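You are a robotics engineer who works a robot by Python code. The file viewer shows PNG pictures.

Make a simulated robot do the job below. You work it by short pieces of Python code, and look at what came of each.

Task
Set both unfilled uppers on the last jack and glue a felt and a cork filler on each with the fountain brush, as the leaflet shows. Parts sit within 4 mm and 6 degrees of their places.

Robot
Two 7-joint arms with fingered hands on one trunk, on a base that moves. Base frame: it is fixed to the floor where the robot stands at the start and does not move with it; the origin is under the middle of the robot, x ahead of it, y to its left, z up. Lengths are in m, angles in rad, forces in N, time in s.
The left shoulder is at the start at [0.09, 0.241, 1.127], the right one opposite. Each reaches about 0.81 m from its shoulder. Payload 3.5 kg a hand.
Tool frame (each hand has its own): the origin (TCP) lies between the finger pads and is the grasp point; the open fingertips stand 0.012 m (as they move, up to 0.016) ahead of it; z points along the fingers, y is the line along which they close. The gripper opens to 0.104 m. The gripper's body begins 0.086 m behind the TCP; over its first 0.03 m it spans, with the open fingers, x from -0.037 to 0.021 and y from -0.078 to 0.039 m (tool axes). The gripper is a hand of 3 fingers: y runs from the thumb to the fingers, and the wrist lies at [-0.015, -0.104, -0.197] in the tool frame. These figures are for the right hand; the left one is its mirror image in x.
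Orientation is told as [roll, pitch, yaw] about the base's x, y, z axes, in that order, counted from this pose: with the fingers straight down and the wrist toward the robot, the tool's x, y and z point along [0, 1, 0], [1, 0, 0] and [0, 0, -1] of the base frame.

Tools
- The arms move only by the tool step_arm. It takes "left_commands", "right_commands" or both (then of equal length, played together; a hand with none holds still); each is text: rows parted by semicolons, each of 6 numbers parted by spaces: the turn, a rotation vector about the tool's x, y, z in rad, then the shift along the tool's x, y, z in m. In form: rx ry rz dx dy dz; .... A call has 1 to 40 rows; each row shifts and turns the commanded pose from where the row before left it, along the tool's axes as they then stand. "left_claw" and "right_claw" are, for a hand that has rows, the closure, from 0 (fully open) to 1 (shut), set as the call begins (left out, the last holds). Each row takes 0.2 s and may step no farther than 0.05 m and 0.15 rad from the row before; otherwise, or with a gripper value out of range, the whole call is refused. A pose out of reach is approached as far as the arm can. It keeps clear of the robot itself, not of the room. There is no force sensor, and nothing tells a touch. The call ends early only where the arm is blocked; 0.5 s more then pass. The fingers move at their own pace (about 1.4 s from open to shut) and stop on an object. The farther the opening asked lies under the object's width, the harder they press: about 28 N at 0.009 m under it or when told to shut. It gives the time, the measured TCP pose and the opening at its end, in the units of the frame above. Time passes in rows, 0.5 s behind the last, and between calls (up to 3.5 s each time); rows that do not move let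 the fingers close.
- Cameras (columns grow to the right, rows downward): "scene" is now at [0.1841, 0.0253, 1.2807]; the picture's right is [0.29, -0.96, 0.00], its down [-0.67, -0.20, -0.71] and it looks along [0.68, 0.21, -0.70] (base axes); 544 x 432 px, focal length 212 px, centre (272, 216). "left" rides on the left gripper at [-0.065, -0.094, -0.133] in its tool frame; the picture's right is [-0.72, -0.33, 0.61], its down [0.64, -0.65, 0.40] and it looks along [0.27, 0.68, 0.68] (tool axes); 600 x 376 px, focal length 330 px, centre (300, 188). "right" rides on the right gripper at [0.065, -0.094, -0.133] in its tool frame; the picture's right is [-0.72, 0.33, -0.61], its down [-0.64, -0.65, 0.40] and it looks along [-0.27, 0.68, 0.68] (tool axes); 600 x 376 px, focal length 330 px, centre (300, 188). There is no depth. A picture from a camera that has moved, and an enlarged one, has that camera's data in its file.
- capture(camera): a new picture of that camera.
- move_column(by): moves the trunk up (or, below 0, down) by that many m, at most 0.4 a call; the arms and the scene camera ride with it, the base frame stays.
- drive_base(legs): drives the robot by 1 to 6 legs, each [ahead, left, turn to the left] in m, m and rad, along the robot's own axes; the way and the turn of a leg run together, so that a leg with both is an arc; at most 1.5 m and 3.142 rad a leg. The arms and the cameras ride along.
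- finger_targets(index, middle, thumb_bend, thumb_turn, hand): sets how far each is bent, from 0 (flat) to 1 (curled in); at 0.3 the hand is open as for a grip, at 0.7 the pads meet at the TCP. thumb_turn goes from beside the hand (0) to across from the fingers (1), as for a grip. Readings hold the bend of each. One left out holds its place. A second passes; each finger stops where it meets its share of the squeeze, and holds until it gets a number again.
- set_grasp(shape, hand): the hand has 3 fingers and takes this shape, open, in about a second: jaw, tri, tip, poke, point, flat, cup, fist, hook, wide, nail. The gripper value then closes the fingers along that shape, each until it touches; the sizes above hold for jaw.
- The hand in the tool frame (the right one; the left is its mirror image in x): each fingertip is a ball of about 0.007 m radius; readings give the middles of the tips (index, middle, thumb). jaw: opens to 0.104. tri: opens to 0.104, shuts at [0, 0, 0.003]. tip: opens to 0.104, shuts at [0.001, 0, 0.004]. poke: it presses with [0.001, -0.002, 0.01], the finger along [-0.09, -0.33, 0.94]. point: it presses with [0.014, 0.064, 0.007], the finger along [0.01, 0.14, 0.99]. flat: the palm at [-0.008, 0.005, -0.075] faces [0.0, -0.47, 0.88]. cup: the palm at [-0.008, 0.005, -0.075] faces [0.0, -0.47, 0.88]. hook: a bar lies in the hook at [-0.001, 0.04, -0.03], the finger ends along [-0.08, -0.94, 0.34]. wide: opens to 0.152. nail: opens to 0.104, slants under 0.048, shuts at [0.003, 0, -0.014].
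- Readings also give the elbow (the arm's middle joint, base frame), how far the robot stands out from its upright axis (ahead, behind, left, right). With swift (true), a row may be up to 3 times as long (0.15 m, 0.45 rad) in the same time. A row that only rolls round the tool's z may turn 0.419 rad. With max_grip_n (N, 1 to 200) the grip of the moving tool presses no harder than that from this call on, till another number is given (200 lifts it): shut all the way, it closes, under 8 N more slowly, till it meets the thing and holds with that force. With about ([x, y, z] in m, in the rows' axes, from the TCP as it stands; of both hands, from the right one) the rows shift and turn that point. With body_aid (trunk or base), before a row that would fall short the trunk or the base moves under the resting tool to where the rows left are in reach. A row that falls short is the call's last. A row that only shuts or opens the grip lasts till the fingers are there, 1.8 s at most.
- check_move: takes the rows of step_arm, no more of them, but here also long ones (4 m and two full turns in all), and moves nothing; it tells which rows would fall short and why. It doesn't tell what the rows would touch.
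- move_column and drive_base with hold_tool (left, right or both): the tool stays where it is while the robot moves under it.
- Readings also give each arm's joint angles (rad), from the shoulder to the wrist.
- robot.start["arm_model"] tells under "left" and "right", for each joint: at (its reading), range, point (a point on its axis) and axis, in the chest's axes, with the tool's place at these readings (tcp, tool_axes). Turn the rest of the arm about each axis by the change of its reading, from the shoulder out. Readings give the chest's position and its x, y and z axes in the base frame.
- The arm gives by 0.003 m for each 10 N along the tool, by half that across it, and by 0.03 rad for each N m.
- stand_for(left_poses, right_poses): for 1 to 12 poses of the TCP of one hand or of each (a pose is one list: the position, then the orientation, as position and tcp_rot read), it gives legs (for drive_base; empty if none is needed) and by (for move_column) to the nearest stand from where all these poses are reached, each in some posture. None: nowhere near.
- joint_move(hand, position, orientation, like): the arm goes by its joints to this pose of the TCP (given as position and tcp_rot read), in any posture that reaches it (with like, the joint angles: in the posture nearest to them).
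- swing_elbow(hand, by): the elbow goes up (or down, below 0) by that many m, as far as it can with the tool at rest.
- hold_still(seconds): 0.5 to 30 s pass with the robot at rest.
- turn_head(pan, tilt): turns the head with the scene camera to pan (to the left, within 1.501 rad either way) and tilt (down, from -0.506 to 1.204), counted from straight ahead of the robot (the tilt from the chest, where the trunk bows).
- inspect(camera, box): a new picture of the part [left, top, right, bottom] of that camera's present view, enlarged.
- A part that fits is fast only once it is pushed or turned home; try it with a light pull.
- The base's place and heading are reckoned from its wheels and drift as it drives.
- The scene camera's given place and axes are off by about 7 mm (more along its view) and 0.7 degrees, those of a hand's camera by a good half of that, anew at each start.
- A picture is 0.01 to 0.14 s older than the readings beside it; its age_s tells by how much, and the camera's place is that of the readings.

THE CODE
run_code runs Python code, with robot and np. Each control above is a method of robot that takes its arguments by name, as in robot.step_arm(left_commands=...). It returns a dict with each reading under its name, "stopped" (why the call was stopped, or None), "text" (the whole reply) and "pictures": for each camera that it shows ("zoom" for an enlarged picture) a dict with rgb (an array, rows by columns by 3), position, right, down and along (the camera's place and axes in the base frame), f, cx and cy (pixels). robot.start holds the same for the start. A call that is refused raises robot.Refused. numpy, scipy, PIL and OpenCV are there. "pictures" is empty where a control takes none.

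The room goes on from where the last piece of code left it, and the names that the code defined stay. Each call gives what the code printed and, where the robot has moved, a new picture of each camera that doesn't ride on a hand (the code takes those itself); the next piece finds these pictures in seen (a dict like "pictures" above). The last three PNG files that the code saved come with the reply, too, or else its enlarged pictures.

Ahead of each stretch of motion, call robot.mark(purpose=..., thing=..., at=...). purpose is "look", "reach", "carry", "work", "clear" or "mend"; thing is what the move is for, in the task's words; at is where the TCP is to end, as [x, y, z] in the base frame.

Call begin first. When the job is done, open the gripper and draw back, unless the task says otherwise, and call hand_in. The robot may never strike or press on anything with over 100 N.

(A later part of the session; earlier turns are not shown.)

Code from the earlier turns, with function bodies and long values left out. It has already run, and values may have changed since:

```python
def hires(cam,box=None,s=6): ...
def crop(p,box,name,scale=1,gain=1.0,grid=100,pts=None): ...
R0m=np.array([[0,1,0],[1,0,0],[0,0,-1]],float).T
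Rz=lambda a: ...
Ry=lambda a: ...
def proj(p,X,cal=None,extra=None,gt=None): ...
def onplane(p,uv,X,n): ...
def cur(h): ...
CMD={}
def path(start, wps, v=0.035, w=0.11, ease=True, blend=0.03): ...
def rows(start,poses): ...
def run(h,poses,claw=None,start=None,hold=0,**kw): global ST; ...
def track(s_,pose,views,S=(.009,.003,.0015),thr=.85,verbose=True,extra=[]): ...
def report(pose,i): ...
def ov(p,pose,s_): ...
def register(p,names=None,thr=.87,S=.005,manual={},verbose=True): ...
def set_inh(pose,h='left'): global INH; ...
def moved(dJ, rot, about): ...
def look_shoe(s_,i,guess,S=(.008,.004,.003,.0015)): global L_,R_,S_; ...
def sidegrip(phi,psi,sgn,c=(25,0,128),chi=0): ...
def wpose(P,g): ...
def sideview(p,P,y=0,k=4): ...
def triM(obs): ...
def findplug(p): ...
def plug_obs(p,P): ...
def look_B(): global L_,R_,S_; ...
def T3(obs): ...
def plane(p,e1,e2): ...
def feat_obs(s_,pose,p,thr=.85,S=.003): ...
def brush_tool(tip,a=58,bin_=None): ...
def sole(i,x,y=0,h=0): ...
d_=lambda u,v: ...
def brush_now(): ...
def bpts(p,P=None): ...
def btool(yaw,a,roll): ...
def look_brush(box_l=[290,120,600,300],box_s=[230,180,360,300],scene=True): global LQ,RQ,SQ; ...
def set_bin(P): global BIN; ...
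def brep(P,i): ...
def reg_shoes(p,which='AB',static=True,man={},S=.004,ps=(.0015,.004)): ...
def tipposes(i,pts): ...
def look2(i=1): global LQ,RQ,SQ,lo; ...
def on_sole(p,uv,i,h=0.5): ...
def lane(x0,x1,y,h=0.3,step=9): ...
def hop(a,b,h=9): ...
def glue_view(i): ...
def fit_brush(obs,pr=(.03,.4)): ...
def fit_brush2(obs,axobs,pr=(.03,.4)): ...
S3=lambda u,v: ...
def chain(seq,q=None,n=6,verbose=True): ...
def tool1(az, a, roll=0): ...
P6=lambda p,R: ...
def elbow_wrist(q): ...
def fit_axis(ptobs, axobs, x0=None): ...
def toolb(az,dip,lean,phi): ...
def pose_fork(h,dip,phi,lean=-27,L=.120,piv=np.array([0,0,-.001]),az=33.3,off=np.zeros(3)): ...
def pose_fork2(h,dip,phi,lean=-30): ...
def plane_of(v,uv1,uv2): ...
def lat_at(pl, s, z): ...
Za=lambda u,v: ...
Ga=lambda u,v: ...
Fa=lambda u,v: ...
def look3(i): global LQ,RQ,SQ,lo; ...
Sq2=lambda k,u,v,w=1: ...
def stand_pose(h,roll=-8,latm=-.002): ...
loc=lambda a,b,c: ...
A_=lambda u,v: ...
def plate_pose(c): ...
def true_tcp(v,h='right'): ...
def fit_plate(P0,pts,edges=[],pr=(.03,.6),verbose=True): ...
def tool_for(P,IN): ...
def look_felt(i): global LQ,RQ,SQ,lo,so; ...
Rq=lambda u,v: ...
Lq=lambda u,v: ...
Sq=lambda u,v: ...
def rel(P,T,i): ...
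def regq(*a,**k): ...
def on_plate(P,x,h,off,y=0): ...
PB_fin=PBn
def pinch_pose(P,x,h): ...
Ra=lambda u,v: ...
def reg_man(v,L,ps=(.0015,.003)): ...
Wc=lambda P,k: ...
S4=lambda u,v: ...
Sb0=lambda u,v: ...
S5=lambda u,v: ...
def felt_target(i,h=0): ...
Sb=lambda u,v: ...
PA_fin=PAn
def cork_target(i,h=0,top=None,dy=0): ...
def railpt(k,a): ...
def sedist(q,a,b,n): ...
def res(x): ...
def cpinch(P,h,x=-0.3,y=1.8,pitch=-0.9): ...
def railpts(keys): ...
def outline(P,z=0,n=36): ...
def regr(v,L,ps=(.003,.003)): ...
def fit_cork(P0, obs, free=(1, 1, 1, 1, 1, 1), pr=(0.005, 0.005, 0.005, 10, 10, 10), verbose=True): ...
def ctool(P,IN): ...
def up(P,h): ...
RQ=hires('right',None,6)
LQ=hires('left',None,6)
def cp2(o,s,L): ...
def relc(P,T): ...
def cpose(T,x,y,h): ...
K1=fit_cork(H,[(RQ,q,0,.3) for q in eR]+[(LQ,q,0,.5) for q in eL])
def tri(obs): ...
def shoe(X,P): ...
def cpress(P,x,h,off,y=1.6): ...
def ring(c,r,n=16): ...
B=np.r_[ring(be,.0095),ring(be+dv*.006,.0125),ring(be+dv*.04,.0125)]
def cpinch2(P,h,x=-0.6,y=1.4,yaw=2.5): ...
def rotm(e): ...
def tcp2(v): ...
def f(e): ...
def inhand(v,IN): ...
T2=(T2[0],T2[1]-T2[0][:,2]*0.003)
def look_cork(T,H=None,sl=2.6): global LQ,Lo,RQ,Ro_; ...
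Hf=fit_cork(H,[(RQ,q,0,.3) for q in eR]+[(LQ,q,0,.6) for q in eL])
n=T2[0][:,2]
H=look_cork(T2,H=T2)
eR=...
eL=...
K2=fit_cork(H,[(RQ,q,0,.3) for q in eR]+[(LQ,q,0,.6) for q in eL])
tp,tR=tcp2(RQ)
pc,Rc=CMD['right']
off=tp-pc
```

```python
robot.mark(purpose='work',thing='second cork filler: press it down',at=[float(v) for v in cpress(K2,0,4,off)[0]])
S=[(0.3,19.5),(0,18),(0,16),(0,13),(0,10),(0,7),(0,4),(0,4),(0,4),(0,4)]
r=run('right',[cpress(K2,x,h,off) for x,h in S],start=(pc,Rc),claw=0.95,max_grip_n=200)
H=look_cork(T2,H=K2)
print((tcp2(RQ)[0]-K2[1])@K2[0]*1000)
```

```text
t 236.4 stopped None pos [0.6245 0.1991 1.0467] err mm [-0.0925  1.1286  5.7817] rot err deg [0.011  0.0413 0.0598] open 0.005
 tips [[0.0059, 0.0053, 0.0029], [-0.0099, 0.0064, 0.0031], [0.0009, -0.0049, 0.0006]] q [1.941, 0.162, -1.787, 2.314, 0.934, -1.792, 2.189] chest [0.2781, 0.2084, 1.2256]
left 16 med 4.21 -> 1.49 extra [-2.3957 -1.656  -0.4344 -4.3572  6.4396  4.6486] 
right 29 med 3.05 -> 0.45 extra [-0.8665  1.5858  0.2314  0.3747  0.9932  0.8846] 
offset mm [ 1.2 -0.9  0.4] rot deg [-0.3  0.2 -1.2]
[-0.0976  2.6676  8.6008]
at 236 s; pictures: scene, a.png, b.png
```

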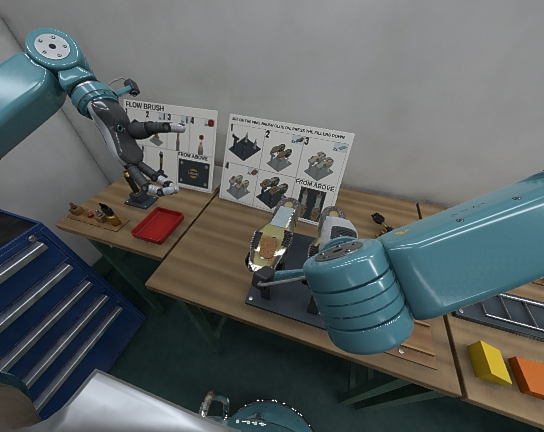

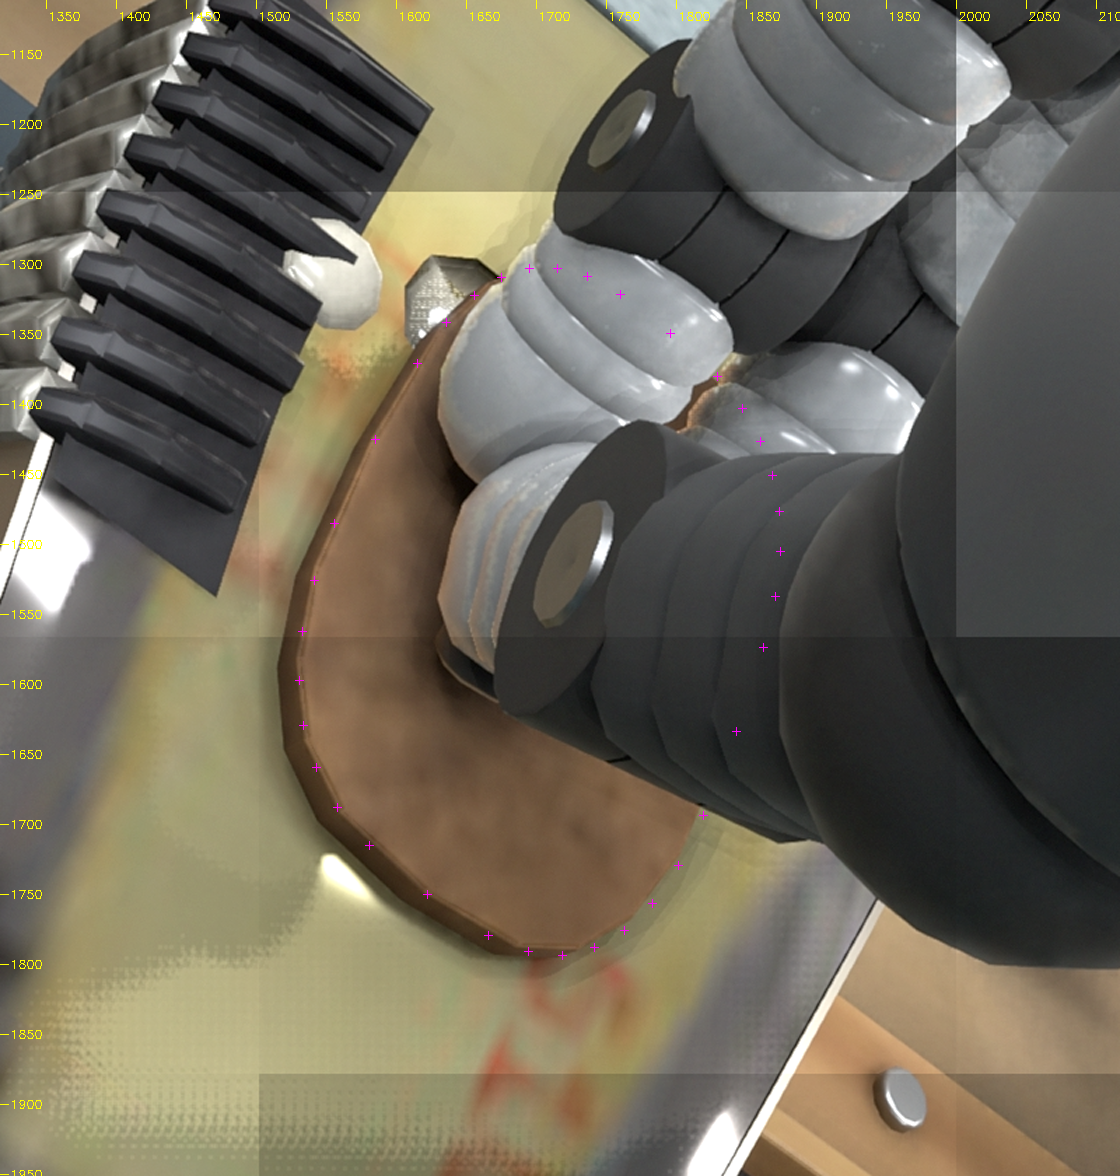

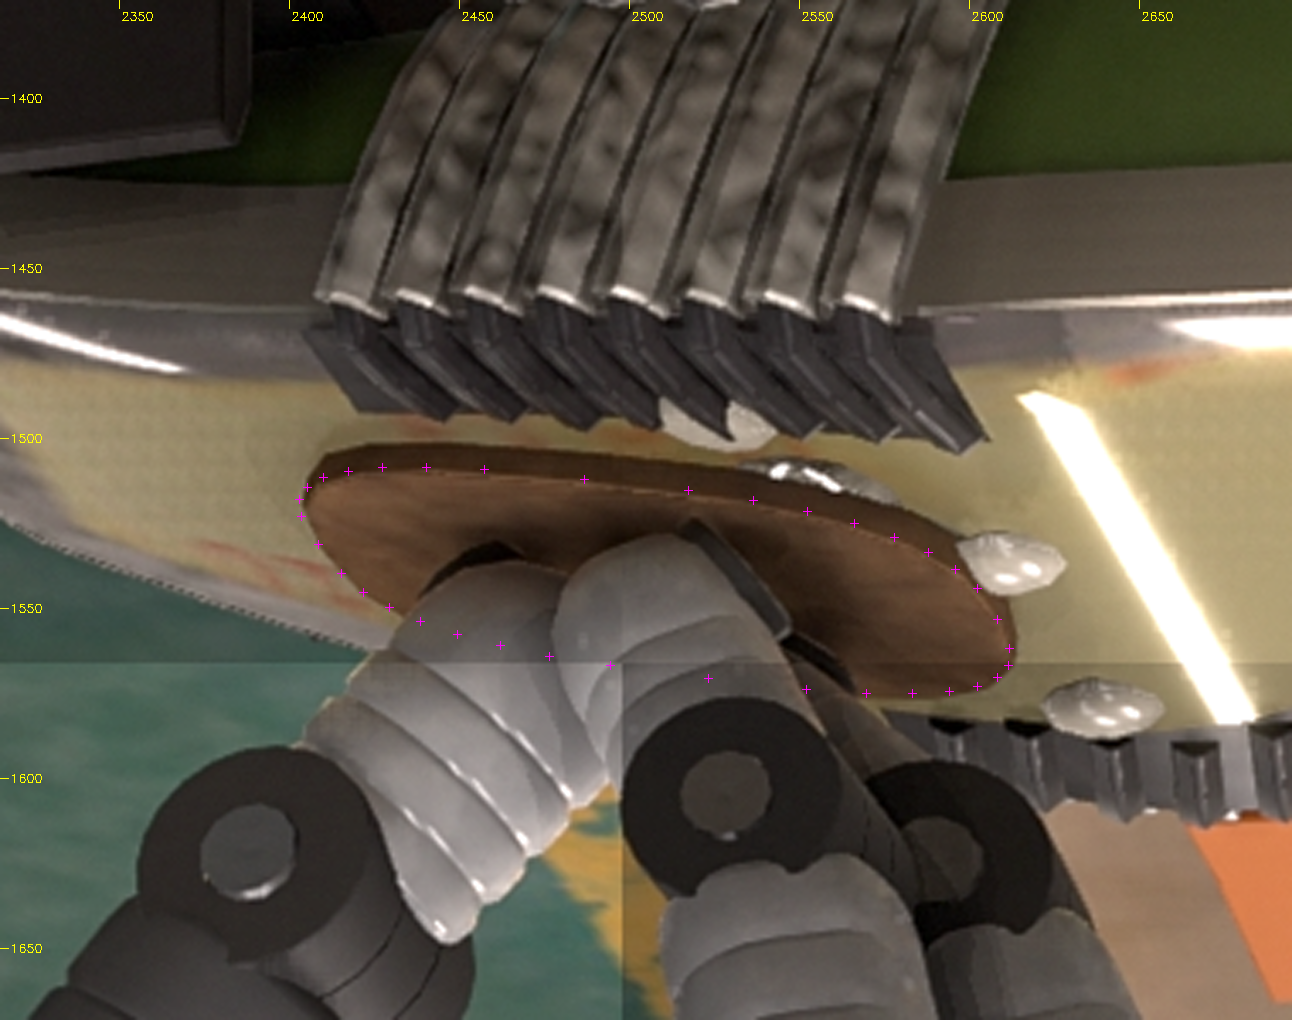

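```python
p0,R0=CMD['right']; n=K2[0][:,2]
lift=[(p0+n*0.012,R0),(p0+n*0.028,R0)]
end=(np.array([0.62,0.01,1.13]),Rz(50)@R0m)
ps=path(lift[-1],[(p0+np.array([-0.006,-0.03,0.06]),R0),end],v=0.035,w=0.12,blend=0.03)
chk=robot.check_move(right_commands=rows(CMD['right'],lift+ps))['text']; print(chk[:200]); print(len(ps))
if chk.startswith('every row'):
    robot.mark(purpose='clear',thing='second cork filler and the last jack',at=[float(v) for v in end[0]])
    r=run('right',lift,start=CMD['right'],claw=0.95)
    r=run('right',ps,start=CMD['right'],claw=0.0)
    SQ=hires('scene',None,6); register(SQ)
    RQ=hires('right',None,6); register(RQ)
    LQ=hires('left',None,6); register(LQ)
    crop(SQ,[1400,1100,2200,2050],'a.png',scale=1.3,gain=1.15,grid=100)
    crop(RQ,[0,0,3600,2256],'b.png',scale=0.4,gain=1.1,grid=500)
    crop(LQ,[1700,700,3600,2000],'c.png',scale=0.7,gain=1.1,grid=500)
```

```text
right hand would fall short: row 7 (row 7: joint 4 at its end (1 is at the shoulder); short by 0.01 m and 0.052 rad; another posture of the arm reaches the last pose; with body_aid the robot looks for
11
at 236 s; pictures: scene
```

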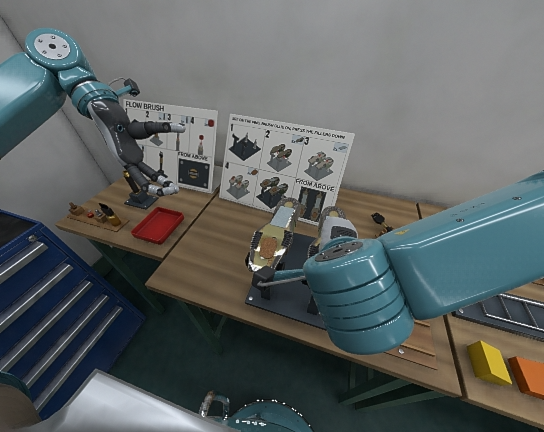

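```python
end=(np.array([0.675,0.0,1.13]),Rz(45)@R0m)
ps=path(lift[-1],[(p0+np.array([0.012,-0.03,0.06]),Rz(8)@Ry(3)@R0),end],v=0.035,w=0.12,blend=0.03)
chk=robot.check_move(right_commands=rows(CMD['right'],lift+ps))['text']; print(chk[:200]); print(len(ps))
if chk.startswith('every row'):
    robot.mark(purpose='clear',thing='second cork filler and the last jack',at=[float(v) for v in end[0]])
    r=run('right',lift,start=CMD['right'],claw=0.95)
    r=run('right',ps,start=CMD['right'],claw=0.0)
    SQ=hires('scene',None,6); register(SQ)
    RQ=hires('right',None,6); register(RQ)
    LQ=hires('left',None,6); register(LQ)
    crop(SQ,[1400,1100,2200,2050],'a.png',scale=1.3,gain=1.15,grid=100)
    crop(RQ,[0,0,3600,2256],'b.png',scale=0.4,gain=1.1,grid=500)
    crop(LQ,[1700,700,3600,2000],'c.png',scale=0.7,gain=1.1,grid=500)
```

```text
every row is in reach
right fingertips at the last pose, as now bent (base frame): [[0.675, 0.008, 1.127], [0.687, -0.002, 1.127], [0.672, -0.003, 1.129]]
9
t 237.3 stopped None pos [0.6203 0.1991 1.0692] err mm [1.3037 0.8047 0.8485] rot err deg [-0.1509  0.1636 -0.0361] open 0.0067
 tips [[0.0058, 0.0098, 0.0042], [-0.0106, 0.0088, 0.004], [0.0001, -0.0095, 0.0035]] q [1.96, 0.169, -1.738, 2.316, 0.984, -1.806, 2.164] chest [0.276, 0.2088, 1.2308]
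t 239.6 stopped None pos [0.6772 0.0005 1.1297] err mm [ 2.2  0.5 -0.3] rot err deg [ 0.0812  0.162  -0.1375] open 0.098
 tips [[0.006, 0.0583, 0.0029], [-0.0113, 0.0588, 0.0037], [-0.0007, -0.0596, 0.0007]] q [2.032, 1.147, -1.634, 2.108, 1.702, -1.086, 0.215] chest [0.2761, 0.2088, 1.2308]
scene 48 med 0.46 -> 0.13 extra [-0.334   0.2443 -0.438   0.4334  0.1663  0.1224] ['bFL', 'bFR', 'tB', 'tF', 'bb', 'qBL', 'qBR', 'gTL', 'g1', 'g2', 'g3', 'g4', 'g5']
right 32 med 3.73 -> 0.16 extra [-0.1247  0.1376  0.9505 -1.7826 -0.8255 -0.134 ] ['bFR', 'bBR', 'tB', 'tF', 'qBL', 'g3', 'g4', 'g5']
left 2 med 8.57 -> 0.45 extra [-0.0568  0.6365  0.9948 -3.5618 -0.9871  0.7619] ['bFL', 'bBL']
at 274 s; pictures: scene, a.png, b.png, c.png
```

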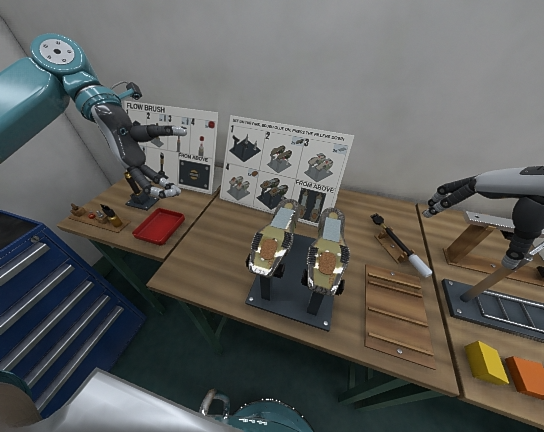

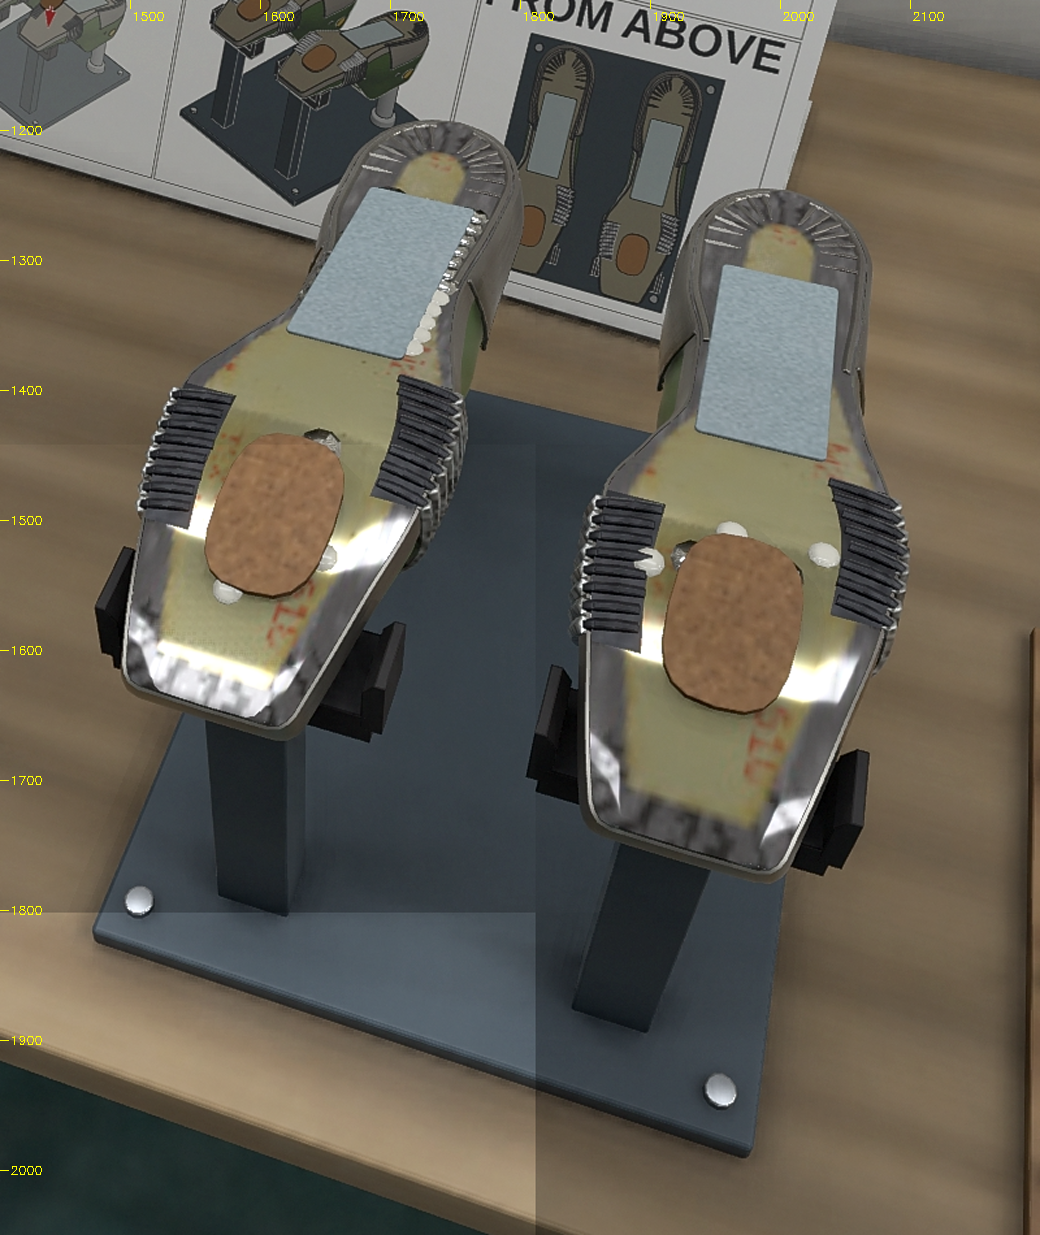

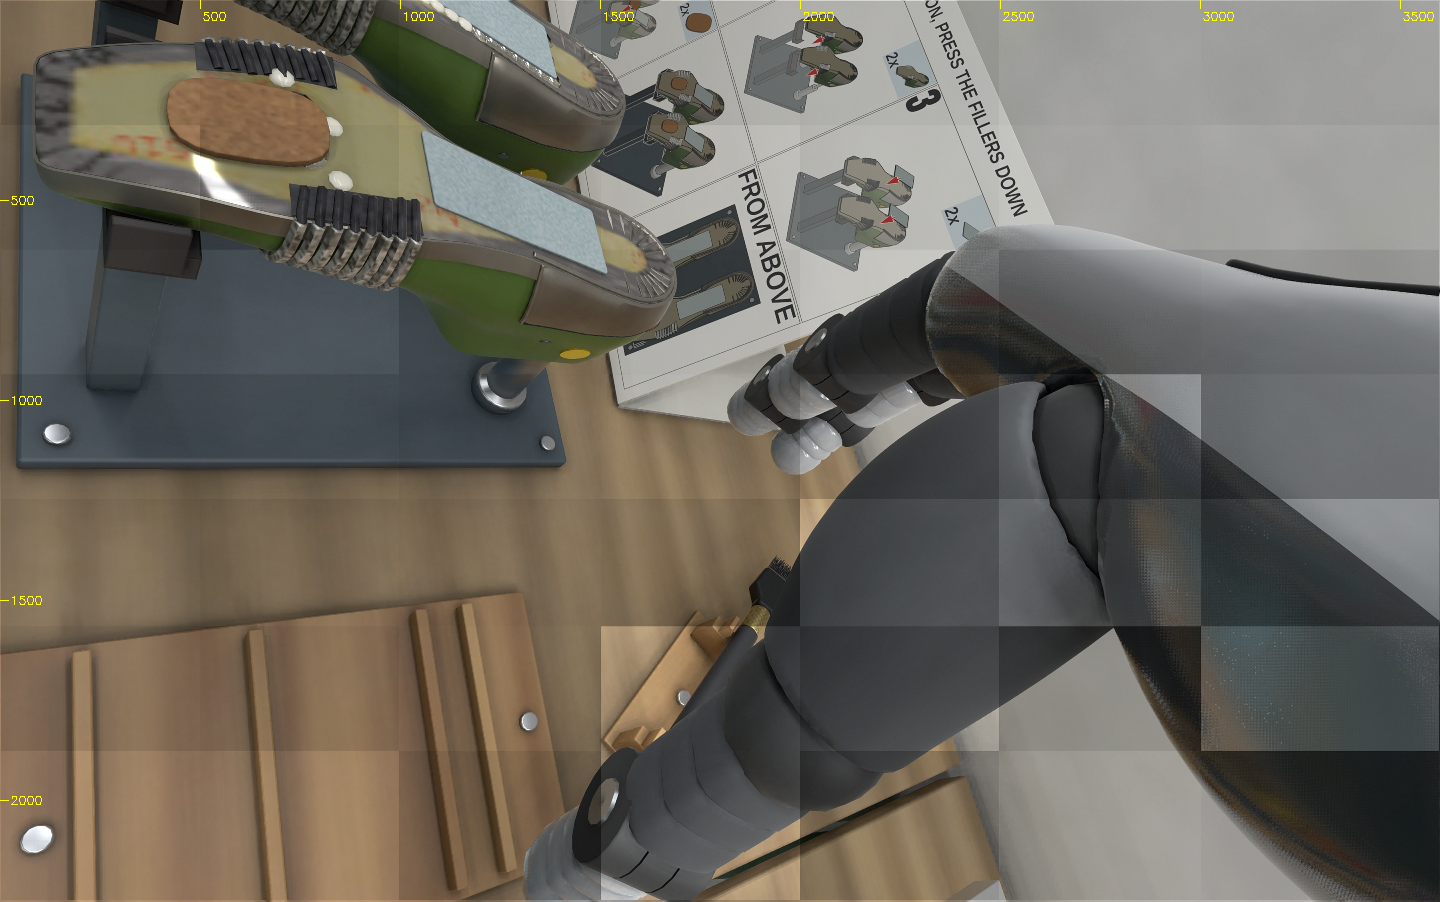

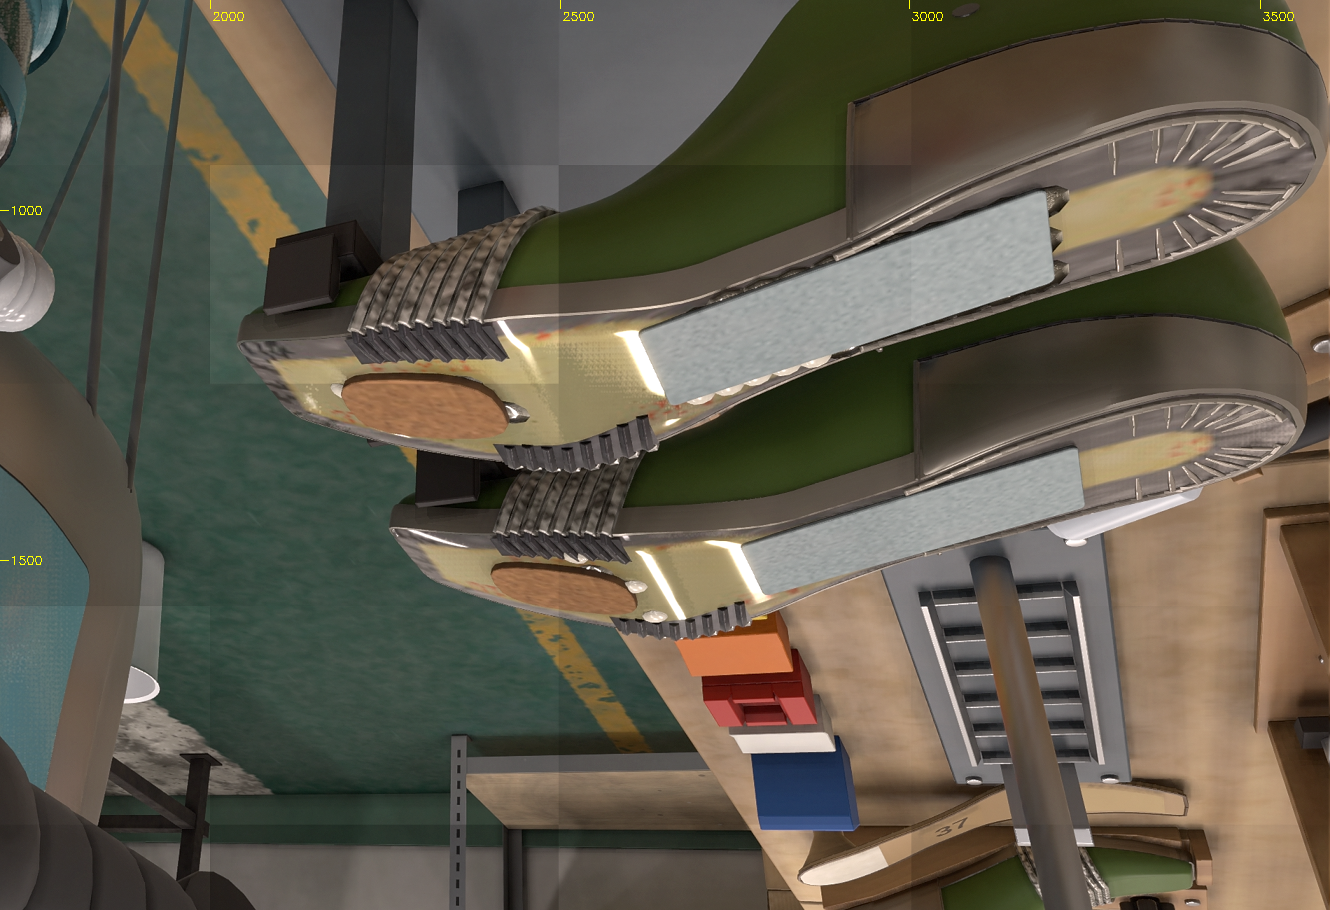

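```python
pA=track('A',PA_fin,[SQ,RQ,LQ]); report(pA,-1)
pB=track('B',PB_fin,[SQ,RQ,LQ]); report(pB,1)
print('previous'); report(PA_fin,-1); report(PB_fin,1)
crop(SQ,[1460,1170,1820,1700],'a.png',scale=2.2,gain=1.15,grid=50)
crop(SQ,[1790,1230,2120,1800],'b.png',scale=2.1,gain=1.15,grid=50)
```

```text
{'srT1': 1.0, 'srT2': 0.6, 'slT1': 1.7, 'st3': 1.0, 'st7': 1.7, 'st8': 1.5, 'st10': 0.5, 'rrT1': 0.8, 'rrT2': 1.7, 'rlT1': 3.3, 'rlT2': 0.9, 'rt0': 1.4, 'rt1': 0.9, 'rt3': 0.7, 'rt6': 1.2, 'rt7': 4.5, 'rt8': 0.8, 'rt9': 0.7, 'rt10': 0.2, 'lt1': 1.9, 'lt8': 2.7, 'lt9': 0.4, 'lt13': 2.3} sd [0.0843 0.1336 0.1591 6.6348 1.5032 1.4706]
euler deg [-0.1218 -0.6738 -0.3012] hole [ 1.2706 -0.8981  1.3635] heel [ 0.2955 -0.7165  1.3576] toe [ 0.0763  0.326  -0.8781]
{'srT1': 1.5, 'srT2': 0.6, 'slT1': 0.7, 'st5': 2.3, 'st7': 2.3, 'st8': 1.1, 'st10': 0.6, 'st12': 0.7, 'st14': 1.7, 'rt8': 1.0, 'rt9': 0.9, 'rt10': 0.6, 'rt12': 0.8, 'rt13': 0.7, 'rt14': 1.8, 'llT1': 1.9, 'lt0': 1.5, 'lt1': 2.1, 'lt7': 3.3, 'lt8': 0.6, 'lt9': 2.4, 'lt13': 2.9} sd [0.1328 0.1557 0.1852 9.0575 1.682  2.263 ]
euler deg [-0.933  -0.5991 -0.7442] hole [ 0.5937 -1.948   1.7007] heel [-0.2564 -0.5853  1.6852] toe [-0.4348  2.2108 -0.3051]
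previous
euler deg [-0.0259 -0.8604 -0.3016] hole [ 1.7027 -0.6278  1.5548] heel [ 0.4565 -0.5837  1.5455] toe [ 0.1803  0.4271 -1.3099]
euler deg [-1.4284 -0.5856 -0.4909] hole [ 0.2677 -1.9069  0.7601] heel [-0.5625  0.1693  0.73  ] toe [-0.7457  2.2972 -1.219 ]
at 274 s; pictures: a.png, b.png
```

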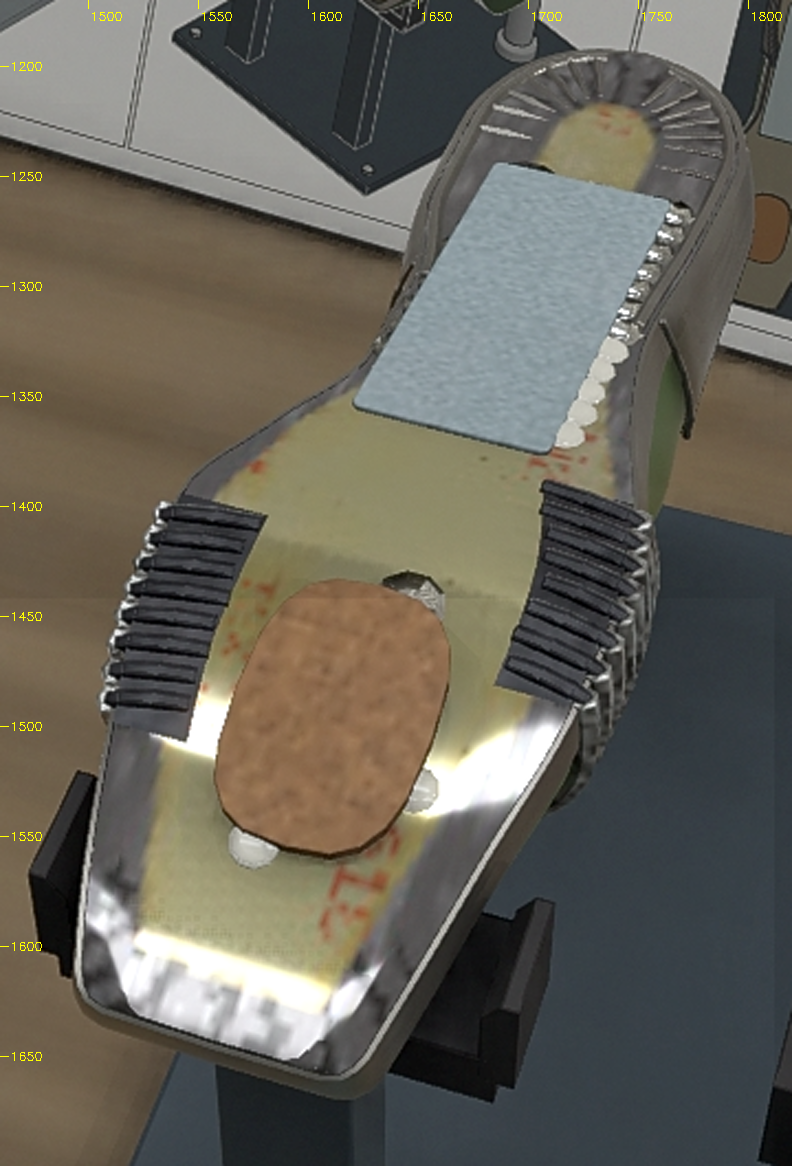

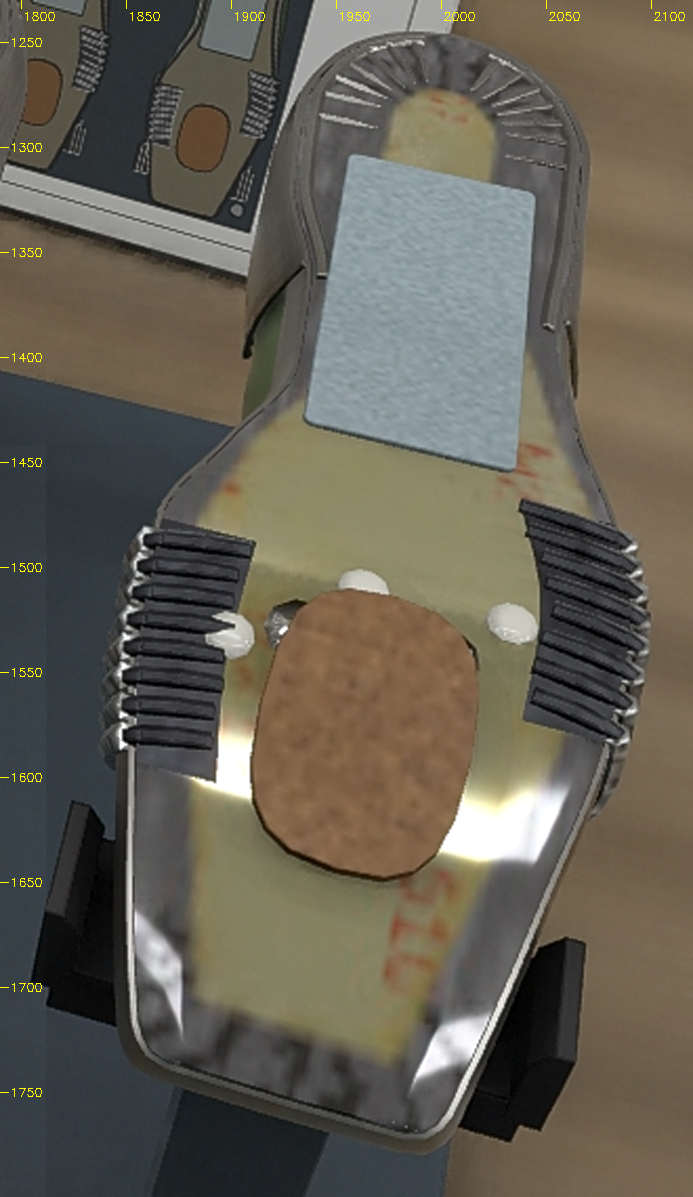

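```python
PA_old,PB_old=PA_fin,PB_fin
PA_fin,PB_fin=pA,pB
for i,o,s_,cs in [(1,(1460,1170),2.2,[(497,162),(670,200),(550,454),(352,405)]),(-1,(1790,1230),2.1,[(349,153),(535,193),(515,471),(304,421)])]:
    T=felt_target(i)
    X=np.array([onplane(SQ,u,T[1],T[0][:,2]) for u in cp2(o,s_,cs)]); q=(X-T[1])@T[0]*1000
    d=(q[0]+q[1]-q[2]-q[3]); print('felt',i,'centre',np.round(q.mean(0),1),'yaw',round(np.degrees(np.arctan2(d[1],d[0])),1),'size',np.round(np.abs(q-q.mean(0)).mean(0)*2,1))
for i,o,s_,es,K in [(1,(1460,1170),2.2,[(340,579),(300,592),(262,635),(228,712),(215,775),(228,820),(280,847),(335,852),(385,830),(415,778),(445,700),(450,652),(430,610),(390,588)],K1),(-1,(1790,1230),2.1,[(355,589),(310,599),(278,635),(258,705),(252,775),(265,832),(300,860),(375,876),(420,868),(452,825),(472,750),(479,680),(462,635),(410,602)],K2)]:
    T=cork_target(i); T=(T[0],T[1]-T[0][:,2]*0.003)
    Kf=fit_cork((T[0],T[1]),[(SQ,u,0,.4) for u in cp2(o,s_,es)],free=(1,1,0,0,0,1),verbose=False); print('cork',i,end=' '); relc(Kf,T)
print(cur('left')[0],cur('right')[0])
crop(SQ,[2150,1200,2750,1850],'a.png',scale=1.6,gain=1.15,grid=100,pts=proj(SQ,B))
```

```text
felt 1 centre [ 0.4  0.3 -0. ] yaw 0.4 size [90.4 35.1  0. ]
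felt -1 centre [ 0.3  0.1 -0. ] yaw 0.4 size [90.3 35.4  0. ]
cork 1 offset mm [-2.  -1.2 -0. ] rot deg [-0.   0.  -0.8]
cork -1 offset mm [ 1.5 -0.8 -0. ] rot deg [-0.   0.  -1.3]
[0.6611 0.5001 1.1788] [0.6772 0.0005 1.1297]
at 274 s; pictures: a.png
```

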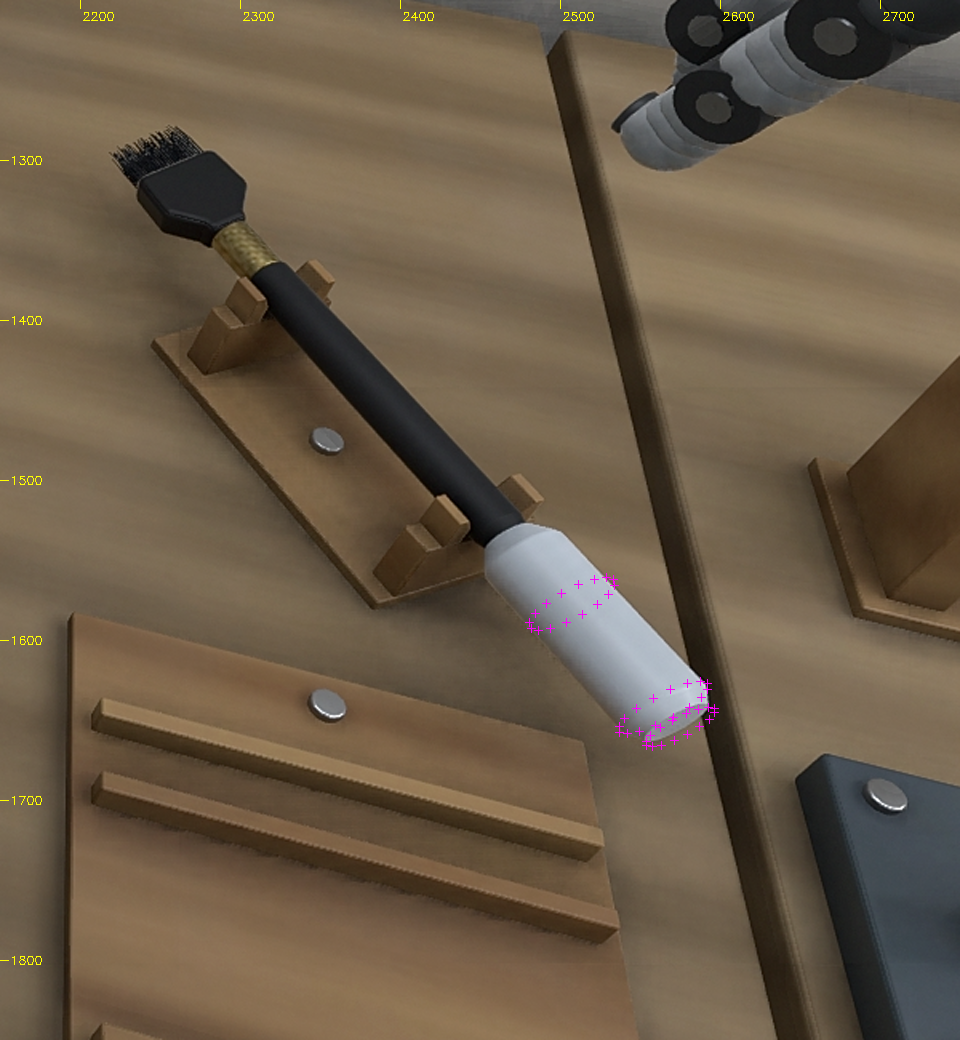

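Request:
hand_in()

```text
Handed in.
```

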